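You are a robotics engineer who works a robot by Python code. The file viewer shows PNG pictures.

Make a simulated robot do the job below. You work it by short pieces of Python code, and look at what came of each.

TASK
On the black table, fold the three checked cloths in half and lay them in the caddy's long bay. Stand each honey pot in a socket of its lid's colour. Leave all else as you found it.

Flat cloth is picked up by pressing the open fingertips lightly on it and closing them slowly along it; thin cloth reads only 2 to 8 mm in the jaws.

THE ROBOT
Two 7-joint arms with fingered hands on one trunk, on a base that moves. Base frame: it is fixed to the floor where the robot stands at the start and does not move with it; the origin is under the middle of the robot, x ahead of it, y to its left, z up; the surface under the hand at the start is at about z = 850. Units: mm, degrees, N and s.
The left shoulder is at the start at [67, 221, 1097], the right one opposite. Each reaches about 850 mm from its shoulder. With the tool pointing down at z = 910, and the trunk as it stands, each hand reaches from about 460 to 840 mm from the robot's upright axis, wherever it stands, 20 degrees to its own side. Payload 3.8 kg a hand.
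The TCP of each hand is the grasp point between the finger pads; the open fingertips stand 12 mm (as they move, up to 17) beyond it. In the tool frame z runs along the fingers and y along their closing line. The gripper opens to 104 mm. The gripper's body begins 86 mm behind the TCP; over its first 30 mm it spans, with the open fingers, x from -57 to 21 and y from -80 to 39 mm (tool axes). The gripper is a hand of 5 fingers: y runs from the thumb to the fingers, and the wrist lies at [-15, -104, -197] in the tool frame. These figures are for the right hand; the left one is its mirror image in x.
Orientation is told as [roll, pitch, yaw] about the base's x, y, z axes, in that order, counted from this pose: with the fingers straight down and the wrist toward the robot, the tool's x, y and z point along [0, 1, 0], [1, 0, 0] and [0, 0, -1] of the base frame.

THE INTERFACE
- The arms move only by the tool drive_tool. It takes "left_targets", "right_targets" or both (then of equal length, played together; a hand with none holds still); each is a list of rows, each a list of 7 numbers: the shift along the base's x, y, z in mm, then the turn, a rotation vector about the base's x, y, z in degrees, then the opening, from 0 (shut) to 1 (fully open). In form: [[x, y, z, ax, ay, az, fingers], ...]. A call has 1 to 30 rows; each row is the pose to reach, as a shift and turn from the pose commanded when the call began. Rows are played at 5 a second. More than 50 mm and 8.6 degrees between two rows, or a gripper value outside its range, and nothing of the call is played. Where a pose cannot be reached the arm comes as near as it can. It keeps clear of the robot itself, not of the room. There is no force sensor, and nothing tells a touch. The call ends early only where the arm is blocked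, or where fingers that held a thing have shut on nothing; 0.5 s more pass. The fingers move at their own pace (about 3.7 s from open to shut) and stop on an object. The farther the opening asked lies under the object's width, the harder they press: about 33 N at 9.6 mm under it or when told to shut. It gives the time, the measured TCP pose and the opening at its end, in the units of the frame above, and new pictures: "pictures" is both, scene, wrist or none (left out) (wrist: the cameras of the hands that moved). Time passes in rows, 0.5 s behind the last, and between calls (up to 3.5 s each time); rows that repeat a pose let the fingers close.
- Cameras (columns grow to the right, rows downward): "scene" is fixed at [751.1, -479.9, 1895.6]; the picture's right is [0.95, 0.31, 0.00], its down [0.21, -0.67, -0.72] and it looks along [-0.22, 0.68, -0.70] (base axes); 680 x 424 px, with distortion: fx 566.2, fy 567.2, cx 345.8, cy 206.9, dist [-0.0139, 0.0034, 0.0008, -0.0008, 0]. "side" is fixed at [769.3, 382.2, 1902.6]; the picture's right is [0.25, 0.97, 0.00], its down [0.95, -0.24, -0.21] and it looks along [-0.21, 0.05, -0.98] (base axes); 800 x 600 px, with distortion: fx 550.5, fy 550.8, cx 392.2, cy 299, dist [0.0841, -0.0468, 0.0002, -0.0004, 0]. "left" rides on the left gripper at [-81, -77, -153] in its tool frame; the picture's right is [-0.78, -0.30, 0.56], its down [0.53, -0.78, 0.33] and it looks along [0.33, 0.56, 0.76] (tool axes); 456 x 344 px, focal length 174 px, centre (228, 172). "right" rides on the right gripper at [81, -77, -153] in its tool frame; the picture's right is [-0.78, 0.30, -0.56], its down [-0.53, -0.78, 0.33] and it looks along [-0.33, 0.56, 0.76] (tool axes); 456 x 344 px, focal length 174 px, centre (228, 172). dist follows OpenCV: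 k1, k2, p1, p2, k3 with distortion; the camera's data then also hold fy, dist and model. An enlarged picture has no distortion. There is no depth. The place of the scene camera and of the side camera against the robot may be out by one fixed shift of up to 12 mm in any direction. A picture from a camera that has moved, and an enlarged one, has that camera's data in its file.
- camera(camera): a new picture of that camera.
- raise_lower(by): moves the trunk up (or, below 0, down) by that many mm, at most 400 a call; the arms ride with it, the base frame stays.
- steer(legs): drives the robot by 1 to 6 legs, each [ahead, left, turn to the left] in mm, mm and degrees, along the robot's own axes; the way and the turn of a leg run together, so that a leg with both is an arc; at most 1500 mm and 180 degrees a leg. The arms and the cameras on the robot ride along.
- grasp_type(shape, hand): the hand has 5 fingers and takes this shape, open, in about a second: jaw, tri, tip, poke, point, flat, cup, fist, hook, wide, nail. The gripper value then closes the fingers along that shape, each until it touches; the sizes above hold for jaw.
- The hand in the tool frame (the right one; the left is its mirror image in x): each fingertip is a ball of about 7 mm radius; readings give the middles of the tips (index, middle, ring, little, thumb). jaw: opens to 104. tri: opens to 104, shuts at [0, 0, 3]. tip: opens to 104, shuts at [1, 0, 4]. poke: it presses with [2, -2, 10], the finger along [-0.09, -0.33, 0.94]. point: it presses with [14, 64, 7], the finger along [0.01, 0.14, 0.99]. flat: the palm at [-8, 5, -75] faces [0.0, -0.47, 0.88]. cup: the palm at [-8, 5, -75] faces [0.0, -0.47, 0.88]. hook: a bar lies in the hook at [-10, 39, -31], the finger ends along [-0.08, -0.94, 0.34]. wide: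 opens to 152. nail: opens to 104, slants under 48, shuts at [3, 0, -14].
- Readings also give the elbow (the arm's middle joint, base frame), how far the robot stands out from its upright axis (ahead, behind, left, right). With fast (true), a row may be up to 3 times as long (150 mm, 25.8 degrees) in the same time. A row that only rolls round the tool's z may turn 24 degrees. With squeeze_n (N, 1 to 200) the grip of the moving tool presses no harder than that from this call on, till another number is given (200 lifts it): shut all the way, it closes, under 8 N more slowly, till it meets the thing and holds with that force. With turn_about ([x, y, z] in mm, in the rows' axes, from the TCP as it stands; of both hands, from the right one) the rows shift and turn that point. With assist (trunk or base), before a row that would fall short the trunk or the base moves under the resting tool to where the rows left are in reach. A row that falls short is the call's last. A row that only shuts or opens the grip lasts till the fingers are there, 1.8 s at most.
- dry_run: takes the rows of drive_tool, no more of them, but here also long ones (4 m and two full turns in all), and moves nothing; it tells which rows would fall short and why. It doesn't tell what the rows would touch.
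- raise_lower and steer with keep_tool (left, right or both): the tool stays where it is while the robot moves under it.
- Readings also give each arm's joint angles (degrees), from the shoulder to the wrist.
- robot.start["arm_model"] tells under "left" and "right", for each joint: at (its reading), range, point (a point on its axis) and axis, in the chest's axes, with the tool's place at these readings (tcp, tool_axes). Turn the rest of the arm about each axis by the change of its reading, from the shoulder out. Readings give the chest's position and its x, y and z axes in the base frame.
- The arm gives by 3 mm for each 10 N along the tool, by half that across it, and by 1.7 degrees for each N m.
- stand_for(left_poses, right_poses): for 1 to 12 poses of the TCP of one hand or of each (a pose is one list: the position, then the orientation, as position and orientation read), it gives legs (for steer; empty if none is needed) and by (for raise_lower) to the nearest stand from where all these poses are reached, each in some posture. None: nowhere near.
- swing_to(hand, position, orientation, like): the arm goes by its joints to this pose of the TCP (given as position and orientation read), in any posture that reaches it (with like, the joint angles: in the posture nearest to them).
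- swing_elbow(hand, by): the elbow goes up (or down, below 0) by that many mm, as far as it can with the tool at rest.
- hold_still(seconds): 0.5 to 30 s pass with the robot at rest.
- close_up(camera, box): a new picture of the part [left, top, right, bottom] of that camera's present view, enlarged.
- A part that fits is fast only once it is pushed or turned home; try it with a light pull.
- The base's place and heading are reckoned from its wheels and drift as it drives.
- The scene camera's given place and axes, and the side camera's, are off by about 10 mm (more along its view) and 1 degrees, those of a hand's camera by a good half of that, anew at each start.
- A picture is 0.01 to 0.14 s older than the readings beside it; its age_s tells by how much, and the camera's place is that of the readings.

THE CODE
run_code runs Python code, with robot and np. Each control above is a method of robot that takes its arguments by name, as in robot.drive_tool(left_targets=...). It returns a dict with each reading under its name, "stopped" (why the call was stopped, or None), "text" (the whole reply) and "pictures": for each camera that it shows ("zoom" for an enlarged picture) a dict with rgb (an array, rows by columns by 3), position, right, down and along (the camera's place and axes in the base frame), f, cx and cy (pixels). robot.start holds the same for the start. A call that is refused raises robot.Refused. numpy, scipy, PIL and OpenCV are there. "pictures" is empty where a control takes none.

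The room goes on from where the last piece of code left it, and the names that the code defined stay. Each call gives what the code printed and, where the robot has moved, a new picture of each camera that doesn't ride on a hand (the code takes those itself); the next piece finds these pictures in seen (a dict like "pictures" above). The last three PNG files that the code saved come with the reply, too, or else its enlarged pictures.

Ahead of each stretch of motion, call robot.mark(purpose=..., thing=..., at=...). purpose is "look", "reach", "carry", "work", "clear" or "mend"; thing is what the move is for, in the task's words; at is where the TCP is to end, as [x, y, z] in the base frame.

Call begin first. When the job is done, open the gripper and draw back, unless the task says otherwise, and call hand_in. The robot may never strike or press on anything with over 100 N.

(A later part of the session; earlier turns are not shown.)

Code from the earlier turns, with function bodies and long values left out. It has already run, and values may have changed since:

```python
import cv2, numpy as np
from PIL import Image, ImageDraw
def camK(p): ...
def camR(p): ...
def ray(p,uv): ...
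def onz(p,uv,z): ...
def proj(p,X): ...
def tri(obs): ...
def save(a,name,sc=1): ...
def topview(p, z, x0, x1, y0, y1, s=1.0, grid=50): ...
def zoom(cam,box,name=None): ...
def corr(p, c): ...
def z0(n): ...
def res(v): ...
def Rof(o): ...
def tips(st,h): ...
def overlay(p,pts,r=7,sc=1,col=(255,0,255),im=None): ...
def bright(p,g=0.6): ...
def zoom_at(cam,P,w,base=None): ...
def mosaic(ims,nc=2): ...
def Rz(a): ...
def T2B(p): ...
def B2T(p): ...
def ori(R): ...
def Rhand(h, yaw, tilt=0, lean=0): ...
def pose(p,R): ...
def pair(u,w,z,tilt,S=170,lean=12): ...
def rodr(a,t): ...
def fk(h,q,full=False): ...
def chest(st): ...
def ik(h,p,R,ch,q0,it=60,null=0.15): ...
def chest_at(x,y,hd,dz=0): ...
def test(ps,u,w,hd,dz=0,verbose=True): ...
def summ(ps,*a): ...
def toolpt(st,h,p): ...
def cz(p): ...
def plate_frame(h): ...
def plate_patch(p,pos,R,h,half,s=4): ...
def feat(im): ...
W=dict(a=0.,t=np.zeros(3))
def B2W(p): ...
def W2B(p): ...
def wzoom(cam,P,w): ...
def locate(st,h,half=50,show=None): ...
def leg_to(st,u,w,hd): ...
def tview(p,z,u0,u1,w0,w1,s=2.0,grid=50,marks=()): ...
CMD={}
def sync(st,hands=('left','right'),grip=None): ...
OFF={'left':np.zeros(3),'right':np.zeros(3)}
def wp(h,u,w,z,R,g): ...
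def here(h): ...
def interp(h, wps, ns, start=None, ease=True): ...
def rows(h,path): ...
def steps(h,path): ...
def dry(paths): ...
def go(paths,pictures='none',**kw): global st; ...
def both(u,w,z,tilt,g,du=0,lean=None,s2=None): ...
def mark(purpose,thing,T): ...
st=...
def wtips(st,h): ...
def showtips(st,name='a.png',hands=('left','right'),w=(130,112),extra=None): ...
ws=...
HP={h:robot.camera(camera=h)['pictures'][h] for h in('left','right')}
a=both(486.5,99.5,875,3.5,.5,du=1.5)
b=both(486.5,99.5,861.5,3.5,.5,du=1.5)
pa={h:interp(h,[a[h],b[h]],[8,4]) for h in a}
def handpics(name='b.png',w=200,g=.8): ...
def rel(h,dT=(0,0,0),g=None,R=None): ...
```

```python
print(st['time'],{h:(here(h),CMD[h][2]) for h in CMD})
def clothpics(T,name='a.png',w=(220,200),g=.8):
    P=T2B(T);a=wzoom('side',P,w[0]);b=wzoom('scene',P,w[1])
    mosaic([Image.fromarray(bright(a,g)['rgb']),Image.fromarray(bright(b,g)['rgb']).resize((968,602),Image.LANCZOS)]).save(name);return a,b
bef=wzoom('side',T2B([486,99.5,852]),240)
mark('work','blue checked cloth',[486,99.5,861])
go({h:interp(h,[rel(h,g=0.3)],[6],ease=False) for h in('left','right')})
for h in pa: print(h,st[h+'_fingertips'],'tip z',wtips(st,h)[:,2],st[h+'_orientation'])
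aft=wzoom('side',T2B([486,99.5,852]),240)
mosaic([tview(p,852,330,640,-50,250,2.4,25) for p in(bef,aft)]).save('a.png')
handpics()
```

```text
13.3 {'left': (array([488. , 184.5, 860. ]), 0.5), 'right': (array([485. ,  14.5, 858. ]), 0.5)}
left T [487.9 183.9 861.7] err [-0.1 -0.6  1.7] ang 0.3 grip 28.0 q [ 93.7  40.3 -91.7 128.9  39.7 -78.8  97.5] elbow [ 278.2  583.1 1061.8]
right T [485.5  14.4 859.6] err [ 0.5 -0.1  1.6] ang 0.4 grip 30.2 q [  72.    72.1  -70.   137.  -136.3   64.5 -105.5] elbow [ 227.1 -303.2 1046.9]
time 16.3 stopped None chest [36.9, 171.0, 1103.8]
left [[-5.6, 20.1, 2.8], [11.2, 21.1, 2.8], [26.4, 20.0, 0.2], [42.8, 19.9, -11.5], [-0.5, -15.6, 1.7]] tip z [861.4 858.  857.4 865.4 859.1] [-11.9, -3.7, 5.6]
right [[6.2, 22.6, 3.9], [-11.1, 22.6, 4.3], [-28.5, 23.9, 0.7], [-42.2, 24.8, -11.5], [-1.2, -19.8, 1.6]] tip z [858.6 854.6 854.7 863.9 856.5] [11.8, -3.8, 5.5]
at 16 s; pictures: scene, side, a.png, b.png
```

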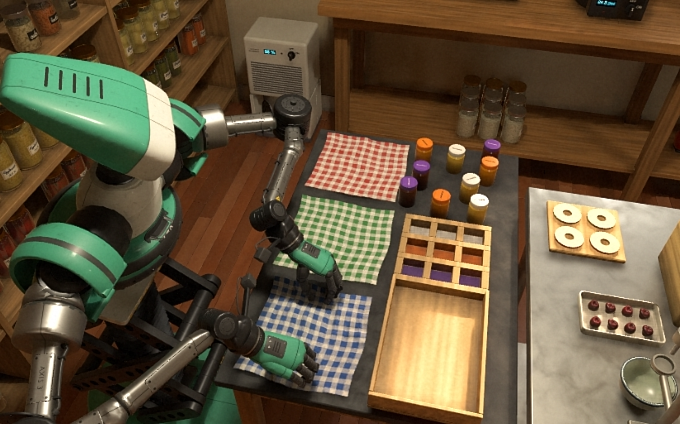

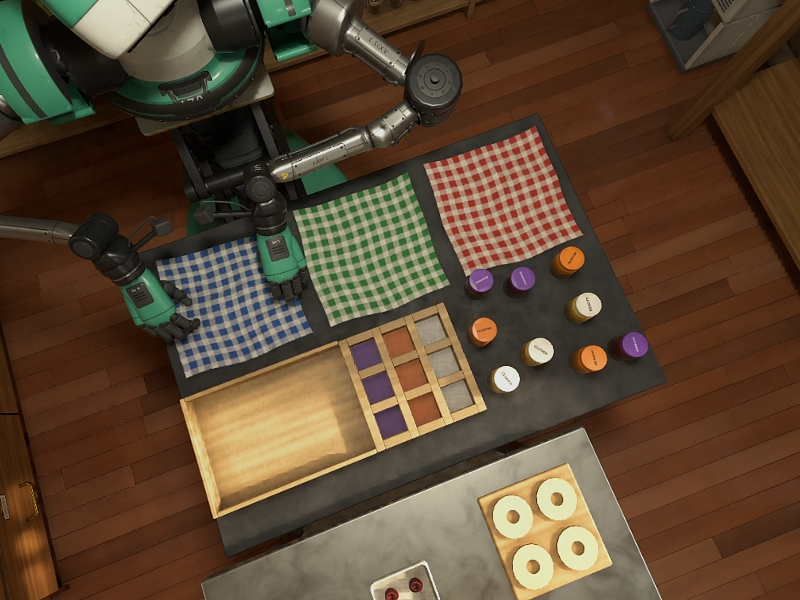

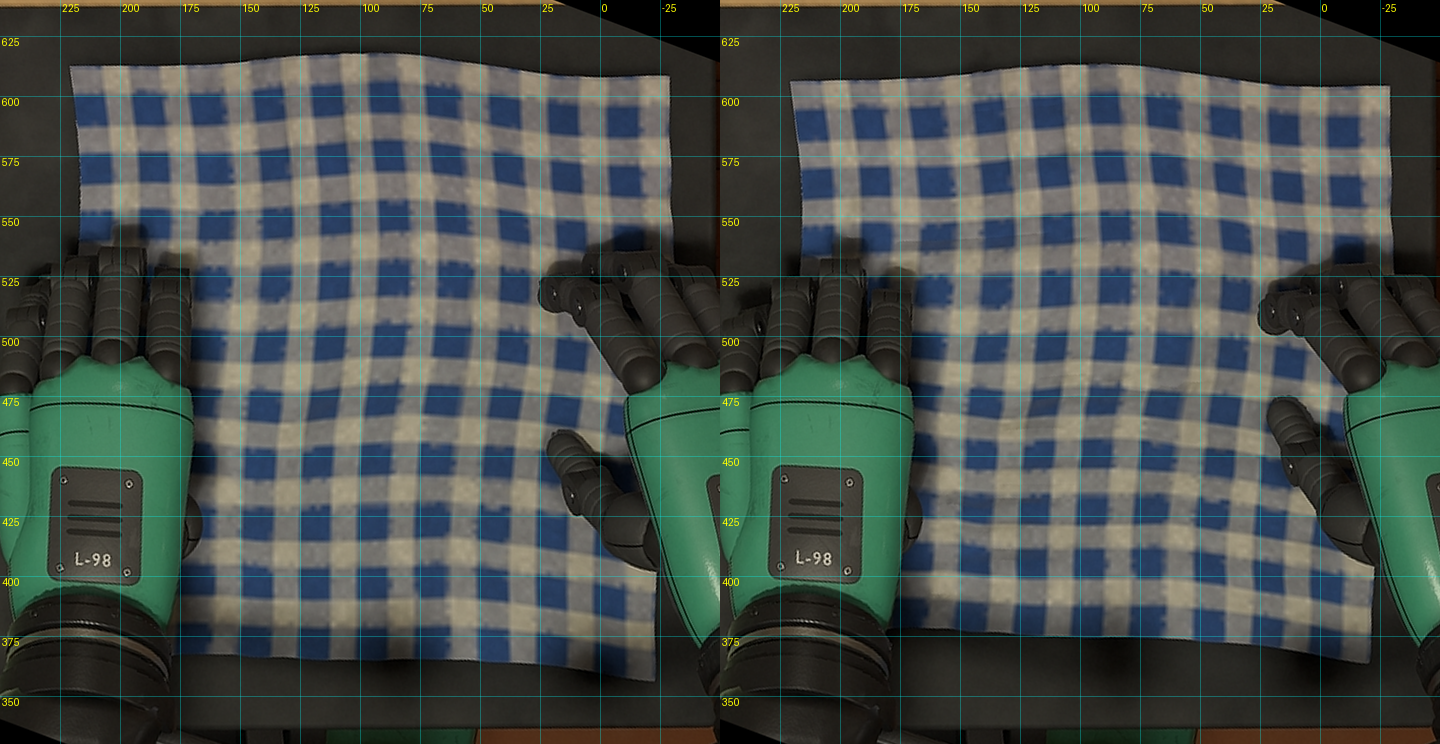

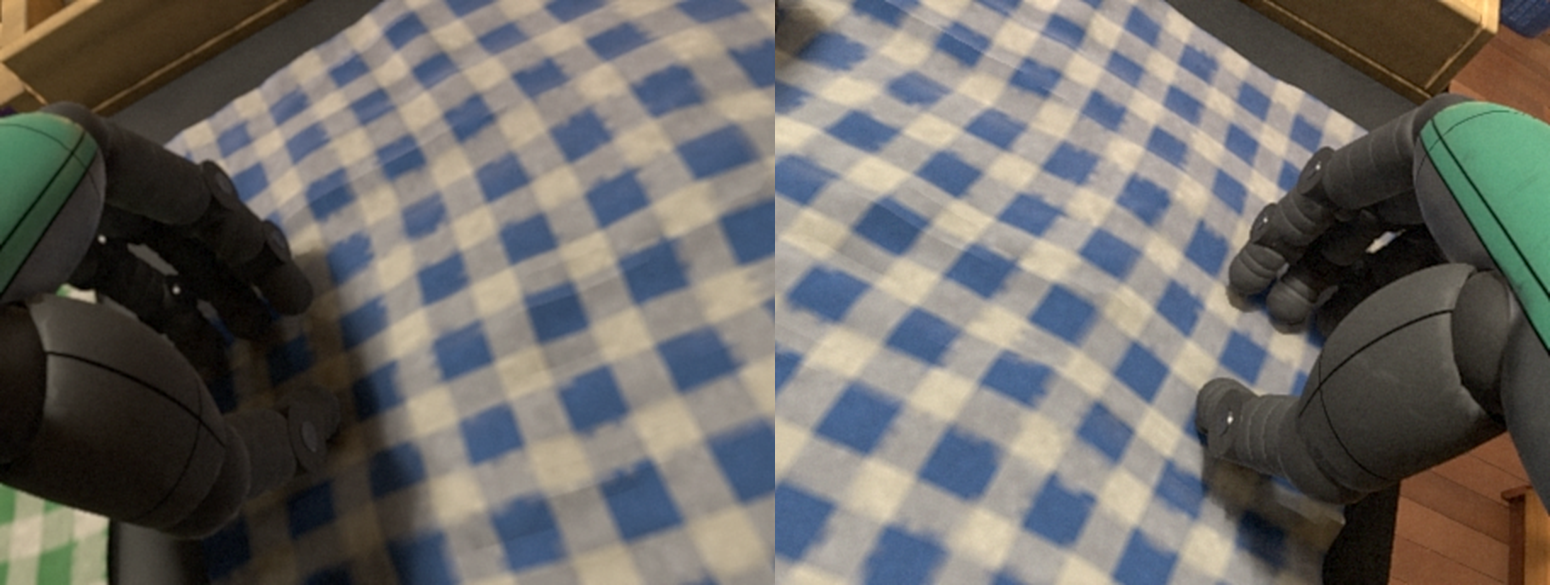

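```python
go({h:interp(h,[rel(h,(0,0,-0.5),g=0.0),rel(h,(0,0,-0.5),g=0.0)],[8,2],ease=False) for h in('left','right')})
for h in pa: print(h,st[h+'_fingertips'],'tip z',wtips(st,h)[:,2],st[h+'_orientation'])
clothpics([486,99.5,870])
handpics()
```

```text
left T [488.7 184.1 863.4] err [ 0.7 -0.3  3.9] ang 0.4 grip 0.0 q [ 93.8  40.4 -91.6 128.9  39.7 -78.7  97.4] elbow [ 278.2  583.1 1063. ]
right T [485.7  15.4 861.4] err [0.6 1.  3.9] ang 0.6 grip 0.0 q [  72.1   72.   -69.9  137.1 -136.3   64.5 -105.5] elbow [ 227.  -303.  1048.1]
time 24.6 stopped None chest [36.6, 171.3, 1103.8]
left [[-6.0, 1.1, 4.2], [12.9, 2.7, 4.1], [25.9, -5.4, -2.4], [42.4, 1.2, -11.9], [2.7, 2.9, 2.6]] tip z [860.6 856.9 860.  866.3 860.5] [-12.0, -3.9, 5.5]
right [[6.9, -1.2, 2.4], [-12.4, 3.7, 4.4], [-26.8, -4.4, -3.1], [-42.3, 1.1, -11.8], [-2.1, 2.4, 1.8]] tip z [860.4 854.8 858.7 864.4 859.4] [11.8, -4.0, 5.6]
at 26 s; pictures: scene, side, a.png, b.png
```

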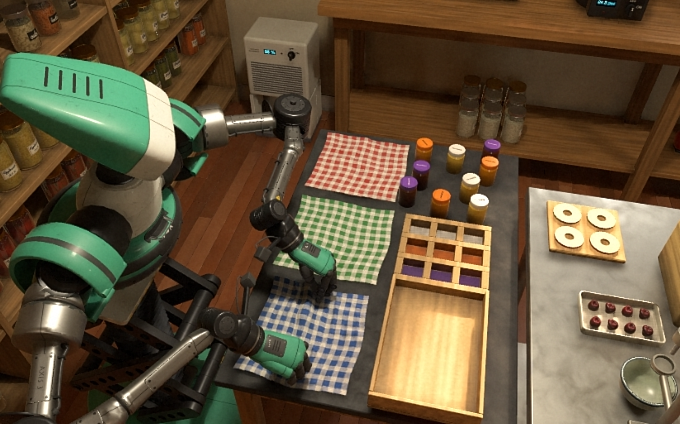

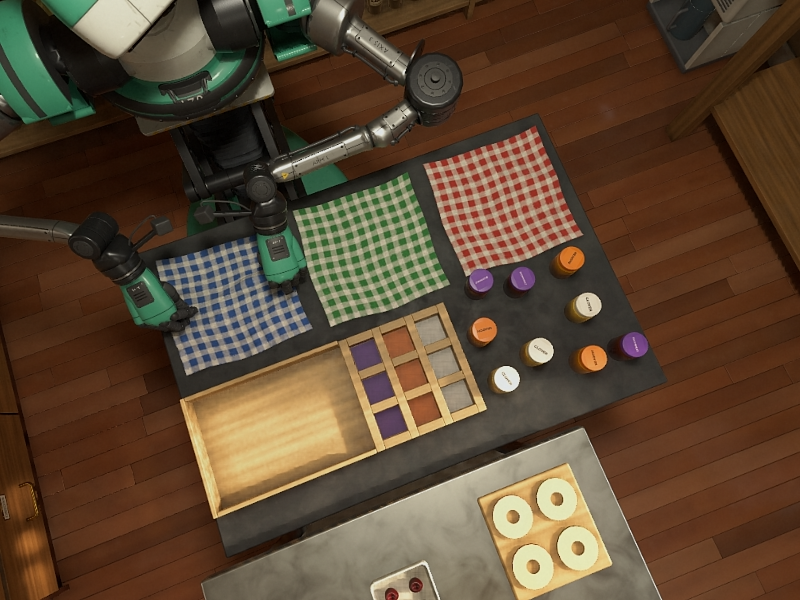

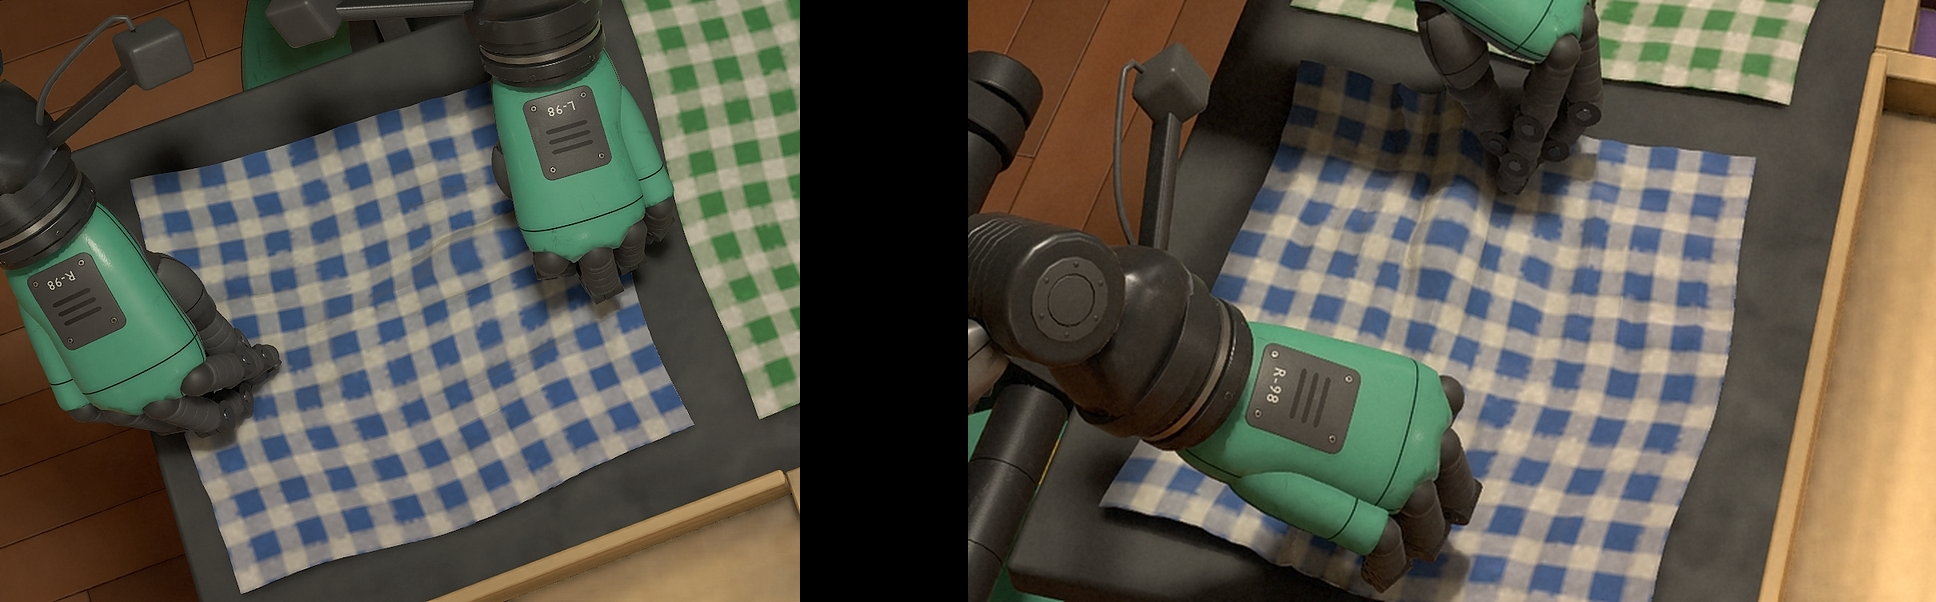

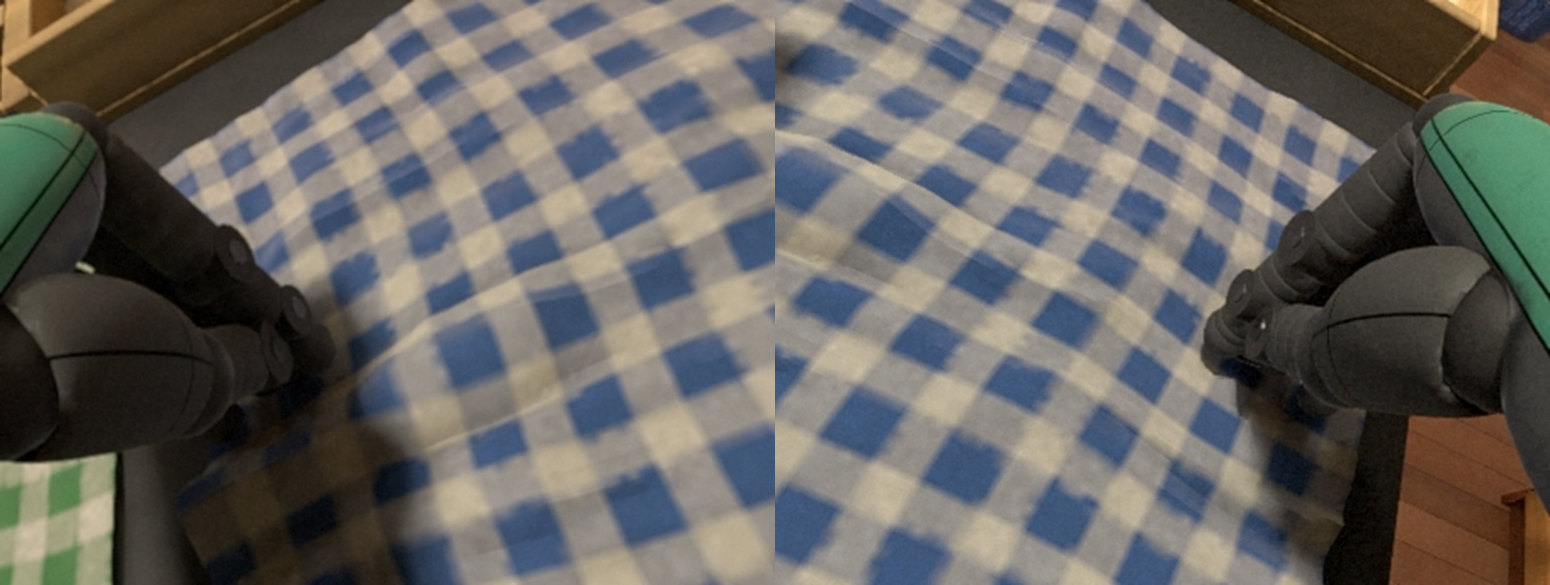

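```python
ims=[]
for cam,w in(('side',110),('scene',90)):
    for h in('left','right'):
        p=wzoom(cam,B2W(st[h+'_position'])+T2B(OFF[h])-[0,0,8],w);ims.append(Image.fromarray(bright(p,.55)['rgb']).resize((800,602 if cam=='side' else 498),Image.LANCZOS))
mosaic(ims).save('a.png')
aft2=wzoom('side',T2B([486,99.5,852]),240)
mosaic([tview(p,852,330,640,-50,250,2.4,25) for p in(bef,aft2)]).save('c.png')
handpics(w=100,g=.55)
```

```text
at 30 s; pictures: a.png, c.png, b.png
```

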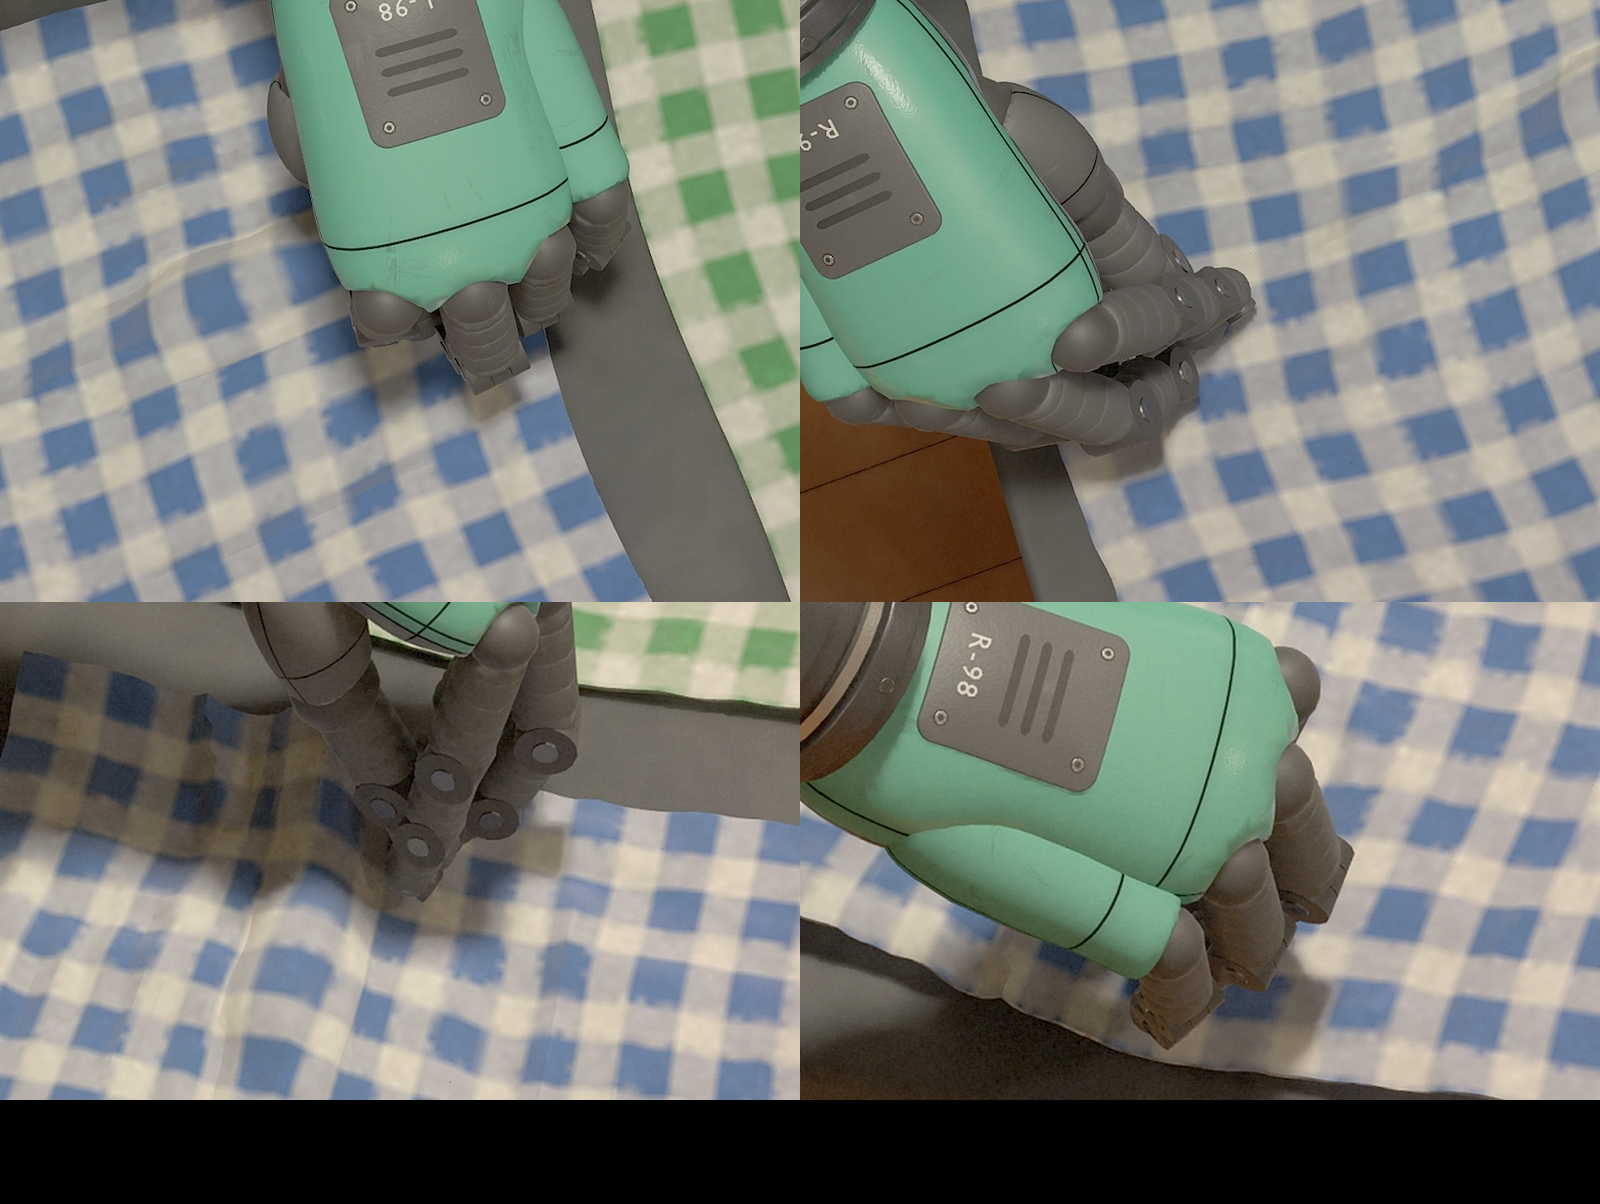

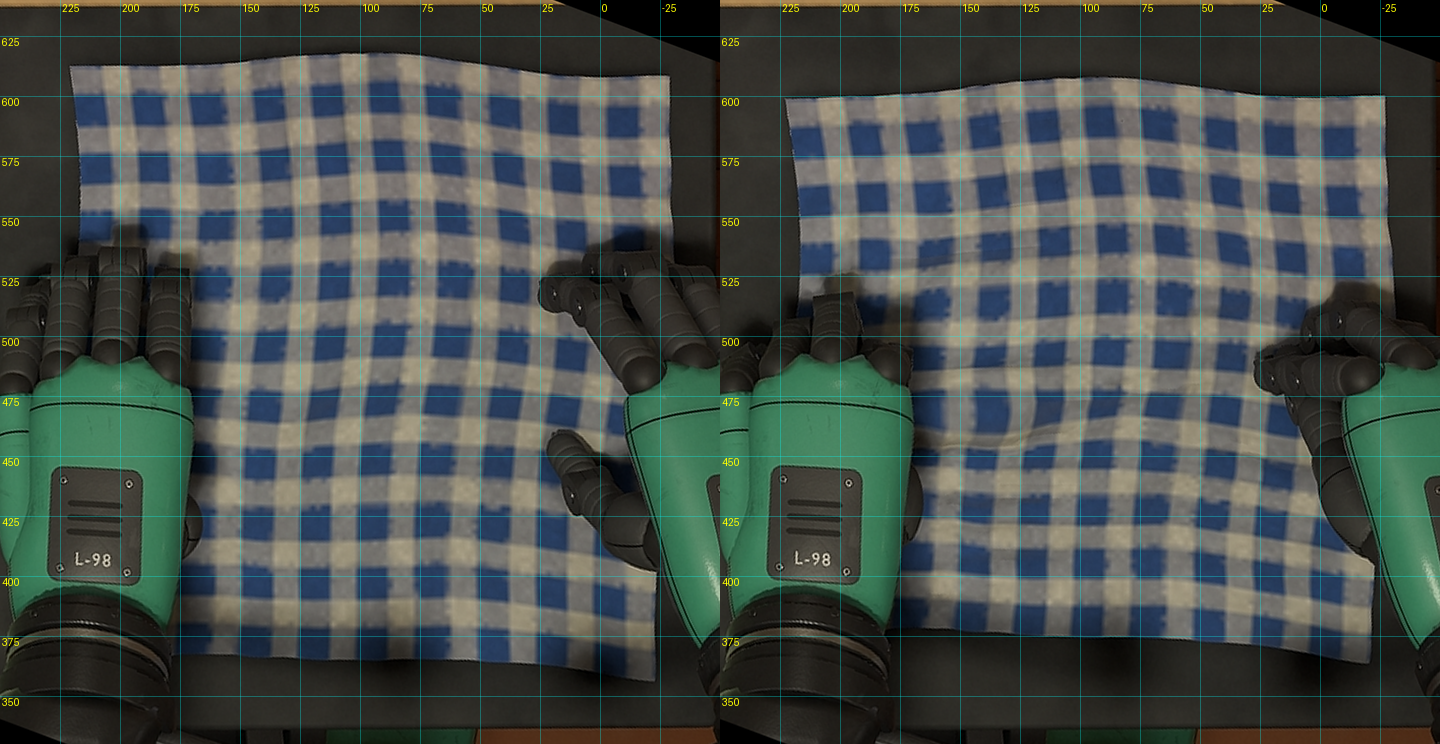

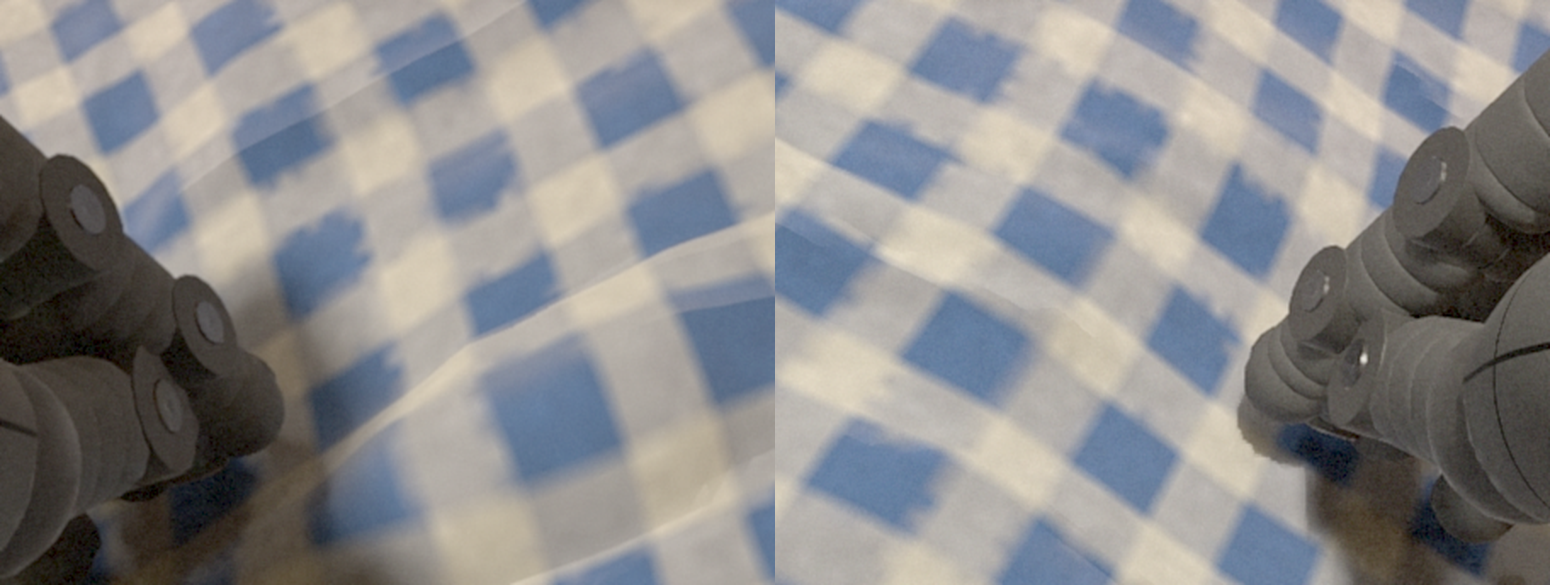

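```python
go({h:interp(h,[rel(h,(0,0,24))],[4]) for h in('left','right')})
for h in pa: print(h,st[h+'_fingertips'],'tip z',wtips(st,h)[:,2],st[h+'_orientation'])
clothpics([486,99.5,870])
handpics()
```

```text
left T [487.  184.2 883.6] err [-1.  -0.4  0.1] ang 0.2 grip 0.0 q [ 95.3  40.4 -89.1 129.5  43.5 -80.6  96.3] elbow [ 278.9  583.  1070. ]
right T [485.1  14.2 881.9] err [ 0.2 -0.3  0.4] ang 0.3 grip 0.0 q [  74.3   72.3  -67.7  137.7 -131.9   66.9 -106.8] elbow [ 227.9 -304.  1053.2]
time 33.7 stopped None chest [37.1, 171.0, 1103.7]
left [[-6.7, 4.4, 5.2], [12.0, 3.6, 4.4], [28.3, 3.2, 0.7], [43.0, 4.7, -12.5], [1.8, -3.1, 1.5]] tip z [880.2 877.1 877.3 887.2 881.6] [-11.9, -3.5, 5.6]
right [[6.9, 1.6, 3.7], [-12.6, 3.3, 4.4], [-27.9, 2.8, -0.6], [-41.9, 4.9, -12.6], [-2.6, -0.7, 1.8]] tip z [879.8 875.2 877.  886.  879.6] [11.8, -3.7, 5.5]
at 35 s; pictures: scene, side, a.png, b.png
```

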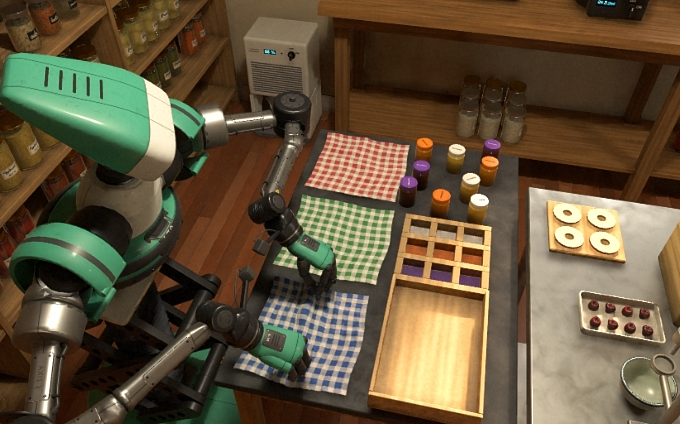

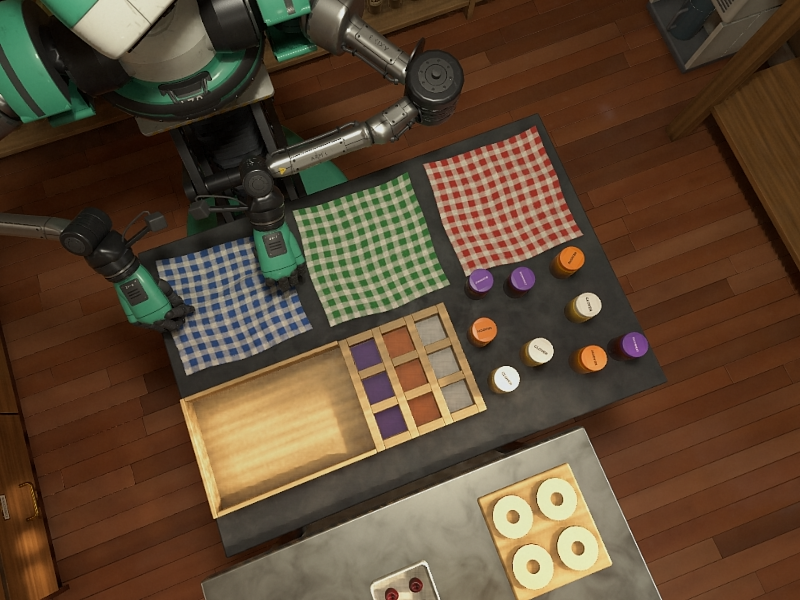

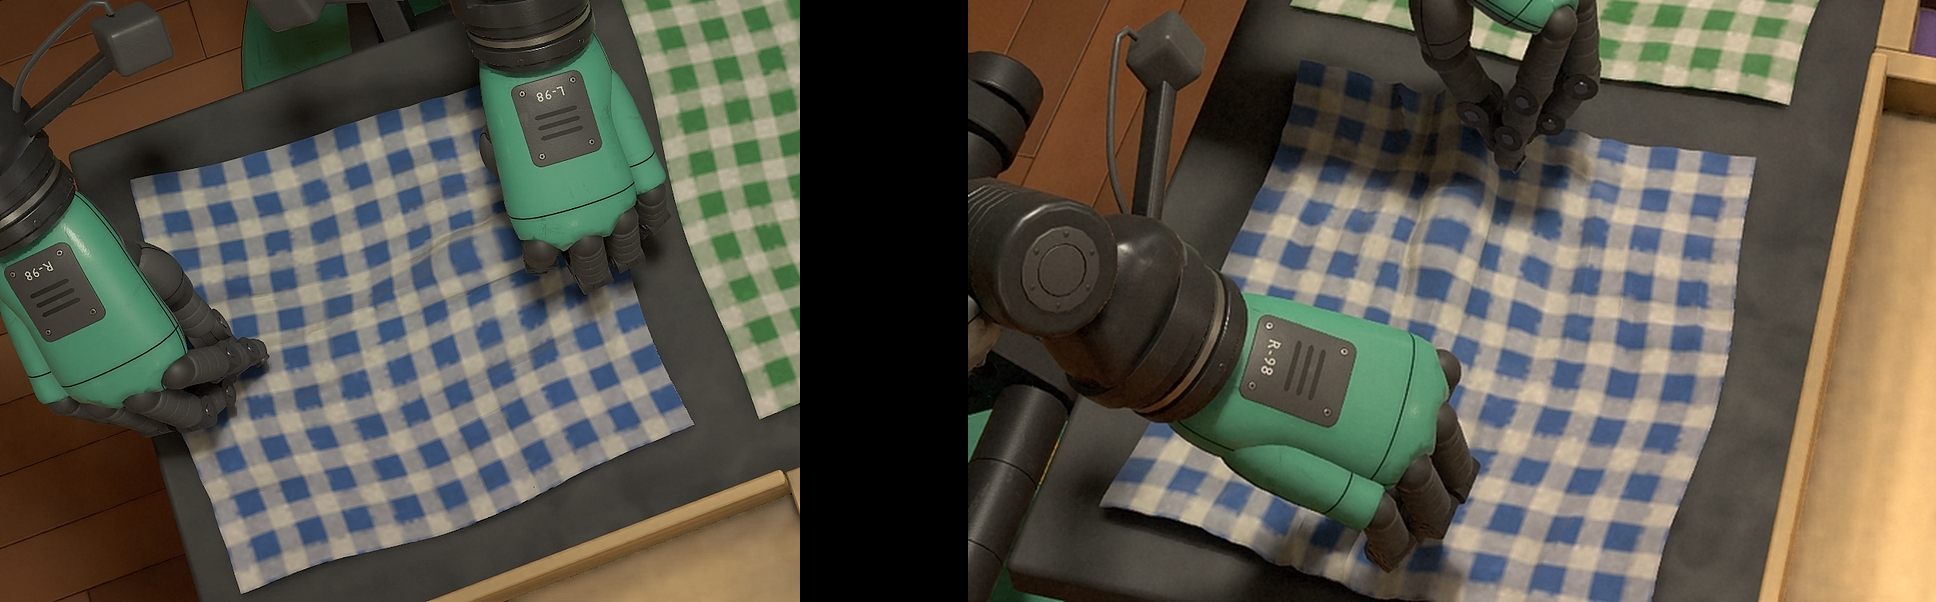

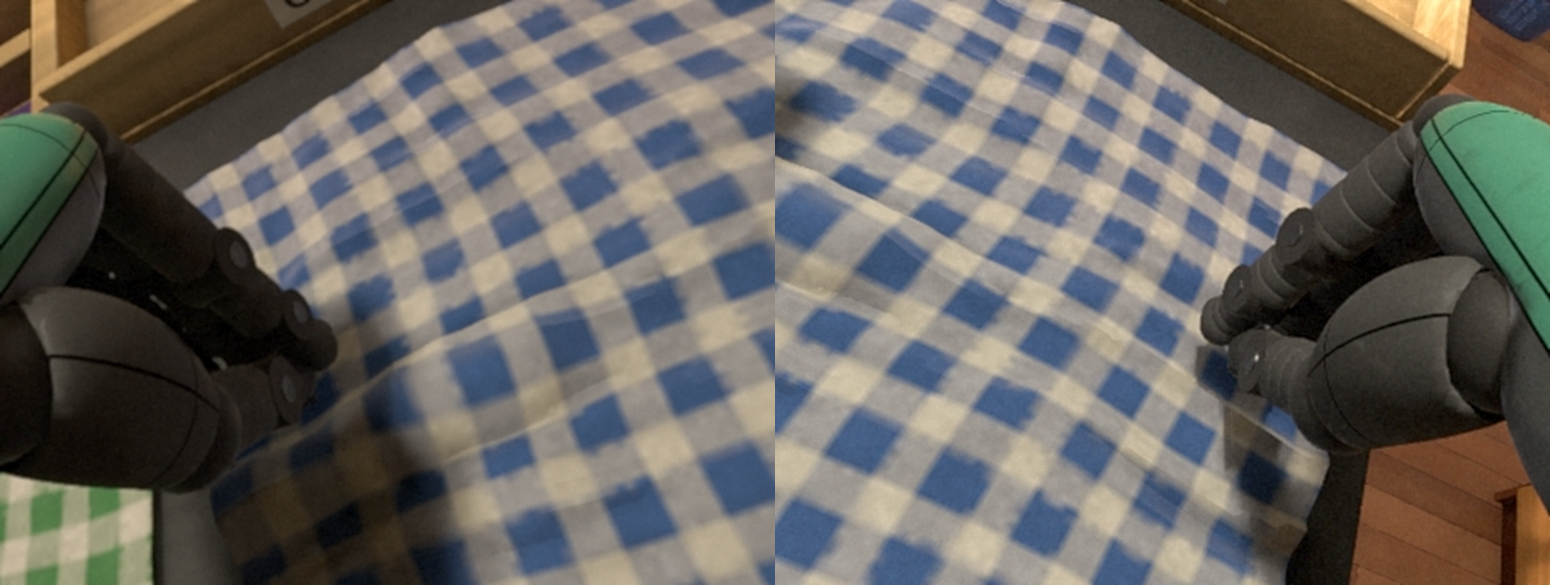

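```python
def ngray(a):
    a=np.log(np.array(a).astype(np.float32)[...,:2].sum(2)+8);return cv2.GaussianBlur(a,(0,0),0.8)
def sweep(pa_,pb_,u0,u1,w0,w1,zs,sig=7):
    S=[]
    for z_ in zs:
        A=ngray(tview(pa_,z_,u0,u1,w0,w1,1,0));B=ngray(tview(pb_,z_,u0,u1,w0,w1,1,0))
        f=lambda x:cv2.GaussianBlur(x,(0,0),sig)
        A=A-f(A);B=B-f(B);S.append(f(A*B)/np.sqrt(f(A*A)*f(B*B)+1e-8))
    S=np.array(S);return np.array(zs)[S.argmax(0)],S.max(0)
def hmap(T,u0,u1,w0,w1,zs,step=20,w=(240,200),pics=None):
    a,b=pics or (wzoom('side',T2B(T),w[0]),wzoom('scene',T2B(T),w[1]))
    H,C=sweep(a,b,u0,u1,w0,w1,zs)
    print('  u\\w',' '.join('%4d'%(w1-j) for j in range(step//2,H.shape[1],step)))
    for i in range(5,H.shape[0],10):
        print('%5d'%(u1-i),' '.join(('%4.0f'%(H[i,j]-850) if C[i,j]>.75 else '   .') for j in range(step//2,H.shape[1],step)))
    return H,C
H,C=hmap([486,99.5,852],350,620,-40,240,np.arange(846,868,.5))
print('green')
H,C=hmap([486,384.5,852],350,620,245,525,np.arange(844,864,.5))
```

```text
u\w  230  210  190  170  150  130  110   90   70   50   30   10  -10  -30
  615   -0    0    2    1    1    0    3    1    2    0    1    4    .    .
  605    0    0    1    2    2    0    3    1    0    0    2    2    .    .
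  595    0    0    1    1    2    2    3    0   -0    0    0    1    .    6
  585    0    1    1    1    2    2    2    0   -0    0    0    0    4    4
  575    2    2    1    2    3    2    2   -0   -1    0    0    0    2    2
  565    2    2    2    4    5    3    2   -0   -1    0    0    0    2    2
  555    2    2    2    4    6    4    2    0    0    0   -0    0    2    2
  545    1    1    2    4    5    3    2    2    2    2    2    1    2    0
  535    0    2    2    6    4    2    2    2    2    2    3    3    4    2
  525    .    2    3    4    2    2    1    2    2    3    4    4    4    2
  515    .    .    6    4    2    2    2    2    3    3    .    .    2    3
  505    .    .    7    3    3    3    2    2    3    .    .    .    .    .
  495    .    .    .    2    4    4    2    2    .    .    .    .    .    .
  485    .    .    .    .    5    4    4    .    .    .    .    .    .    .
  475    .    .    .    .   16   14    8    6    .    .    .    .    .    .
  465    .    .    .    .   15    .    6    6    .    .    .    .    .    .
  455    .    .    .    .    .    .    4    .    .    .    .    .    .    .
  445    .    .    .    .    6    6    4    .    .    .    .    .    .    .
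  435    .    .    .    .    5    4    4    .    .    .    .    .    .    .
  425    .    .    .    .    4    4    3    .    .    .    .    .    .    .
  415    .    .    .    .    3    2    2    .    .    .    .    .    .    .
  405    .    .    .    9    3    2    2    .    .    .    .    .    .    .
  395    .    .    .    9    3    2    2    .    .    .    .    .    6    .
  385    .    .    .    .    3    3    2    .    .    .    .    6    6    .
  375    .    .    .    .    2    2    2    .    .    .    .    6    5    .
  365    .    .    .    .    2    2    2    .    .    .    .    .    4    .
  355    .    .    .    .   -1    2    .    .    .    .    .    .    2    .
green
  u\w  515  495  475  455  435  415  395  375  355  335  315  295  275  255
  615    4    2    2    2    2    3    2    2    1    4    3   -1    2    2
  605    4    3    2    2    2    2    2    2    0    2    2    2    2    2
  595    4    2    1    2    2    2    2    2    0    2    2    3    4    2
  585    2    2    1    0    1    2    2    2    0    2    2    3    4    3
  575    2    2    1    0    0    2    2    2    1    2    2    4    4    3
  565    2    2    1    0    0    2    2    2    1    1    2    4    3    2
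  555    2    2    2    2    1    2    2    1    1    1    2    3    2    2
  545    2    2    2    2    1    1    2    1    0    1    2    2    2    2
  535    2    2    2    2    1    1    1    2    0    1    2    2    2    2
  525    2    2    2    2    2    0    1    1    0    0    2    2    .    2
  515    3    2    2    1    2    0    0    1    0    0    2    .    .    .
  505    4    3    2    1    1    0    2    2    1    2    .    .    .    .
  495    4    3    2    1    2    1    2    2    2    .    .    .    .    .
  485    4    3    2    2    2    2    2    2    2    .    .    .    .    .
  475    4    3    2    2    2    2    2    2    .    .    .    .    .    .
  465    4    3    2    2    2    2    2    2    .    .    .    .    .    2
  455    4    4    2    2    2    2    3    3    .    .    .    .    .    2
  445    4    3    2    2    2    2    3    4    .    .    .    .    .    .
  435    5    4    2    1    2    2    2    4    .    .    .    .    .    .
  425    5    4    2    1    2    2    3    4    .    .    .    .    .    .
  415    4    4    2    2    3    2    3    .    .    .    .    .    .    .
  405    4    4    2    2    3    2    .    .    .    .    .    .    .    .
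  395    4    3    2    3    3    3    .    .    .    .    .    .    0    1
  385    3    2    2    3    3    2    .    .    .    .    .    .    1    1
  375    3    3    4    3    3    .    .    .    .    .    .    0    1    0
  365    4    3    3    2    3    .    .    .    .    .    .    1    1    1
  355    4    3    2    2    .    .    .    .    .    .    .    1    2    1
at 35 s; pictures: 095_zoom.png, 096_zoom.png, 097_zoom.png
```

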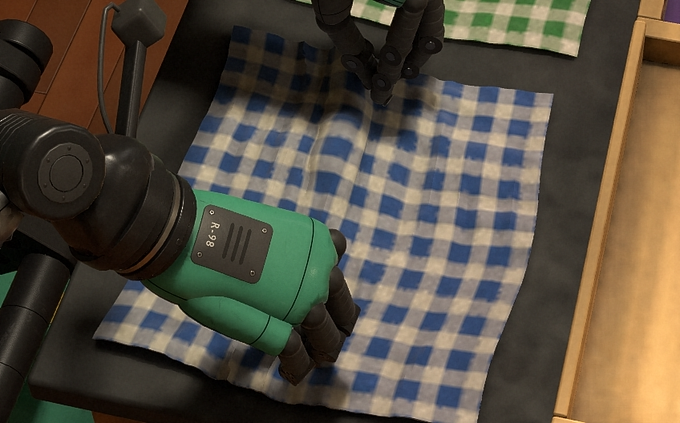

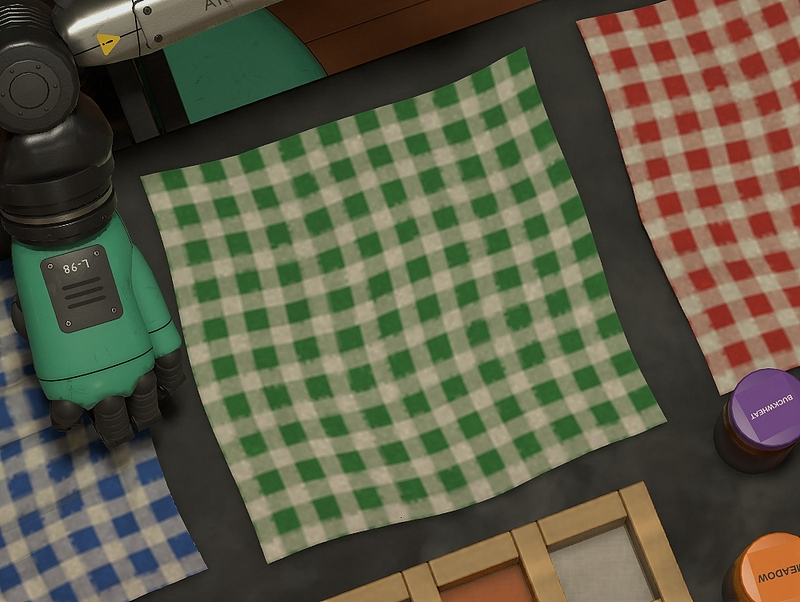

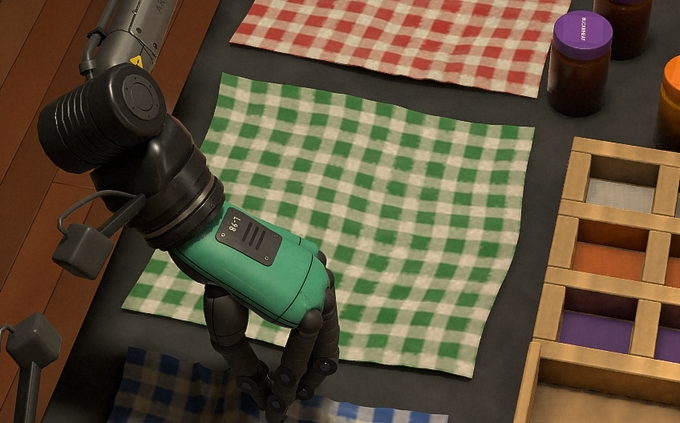

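```python
mark('mend','blue checked cloth',[486,99.5,862])
for h in('left','right'):
    st=robot.grasp_type(shape='tip',hand=h);CMD[h]=(CMD[h][0],CMD[h][1],1.0)
print(st['text'])
for h in('left','right'): print(h,B2T(wtips(st,h)))
showtips(st)
handpics()
```

```text
time: 37.0
left_position: [464.7, 216.8, 887.3]
left_orientation: [-11.9, -3.5, 5.5]
left_grip_width: 98.4
left_shape: tip
left_fingertips: [[-0.6, 58.9, 2.1], [8.5, -3.9, -47.7], [24.4, -6.8, -55.0], [36.0, -7.6, -60.5], [0.2, -60.3, 0.5]]
left_joint angles: [95.3, 40.4, -89.1, 129.5, 43.4, -80.5, 96.3]
left_elbow: [278.9, 583.0, 1070.0]
right_position: [484.3, 57.2, 884.8]
right_orientation: [11.8, -3.6, 5.5]
right_grip_width: 94.2
right_shape: tip
right_fingertips: [[3.7, 52.2, 5.3], [-9.5, -4.4, -44.0], [-24.2, -8.4, -52.7], [-35.1, -9.3, -56.7], [-2.4, -54.7, 1.4]]
right_joint angles: [74.3, 72.2, -67.7, 137.7, -131.9, 66.9, -106.8]
right_elbow: [227.9, -304.0, 1053.2]
trunk travel left (down, up): [-180.0, 276.0]
robot x, y, heading: [7.6, 165.8, 5.6]
stands out: [530.0, 340.0, 440.0, 560.0]
chest position: [37.1, 171.0, 1103.7]
chest axes: [[0.9755, 0.0907, -0.2002], [-0.0926, 0.9957, 0.0], [0.1993, 0.0185, 0.9798]]
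left [[545.8 183.1 885. ]
 [480.2 202.2 927.9]
 [477.1 219.3 931.6]
 [476.1 231.8 934.5]
 [426.7 184.1 879.1]]
right [[537.6  18.9 880.5]
 [478.3  -4.1 922.4]
 [474.  -20.3 927.6]
 [473.  -31.8 929.2]
 [430.8  12.1 876.3]]
at 37 s; pictures: scene, side, a.png, b.png
```

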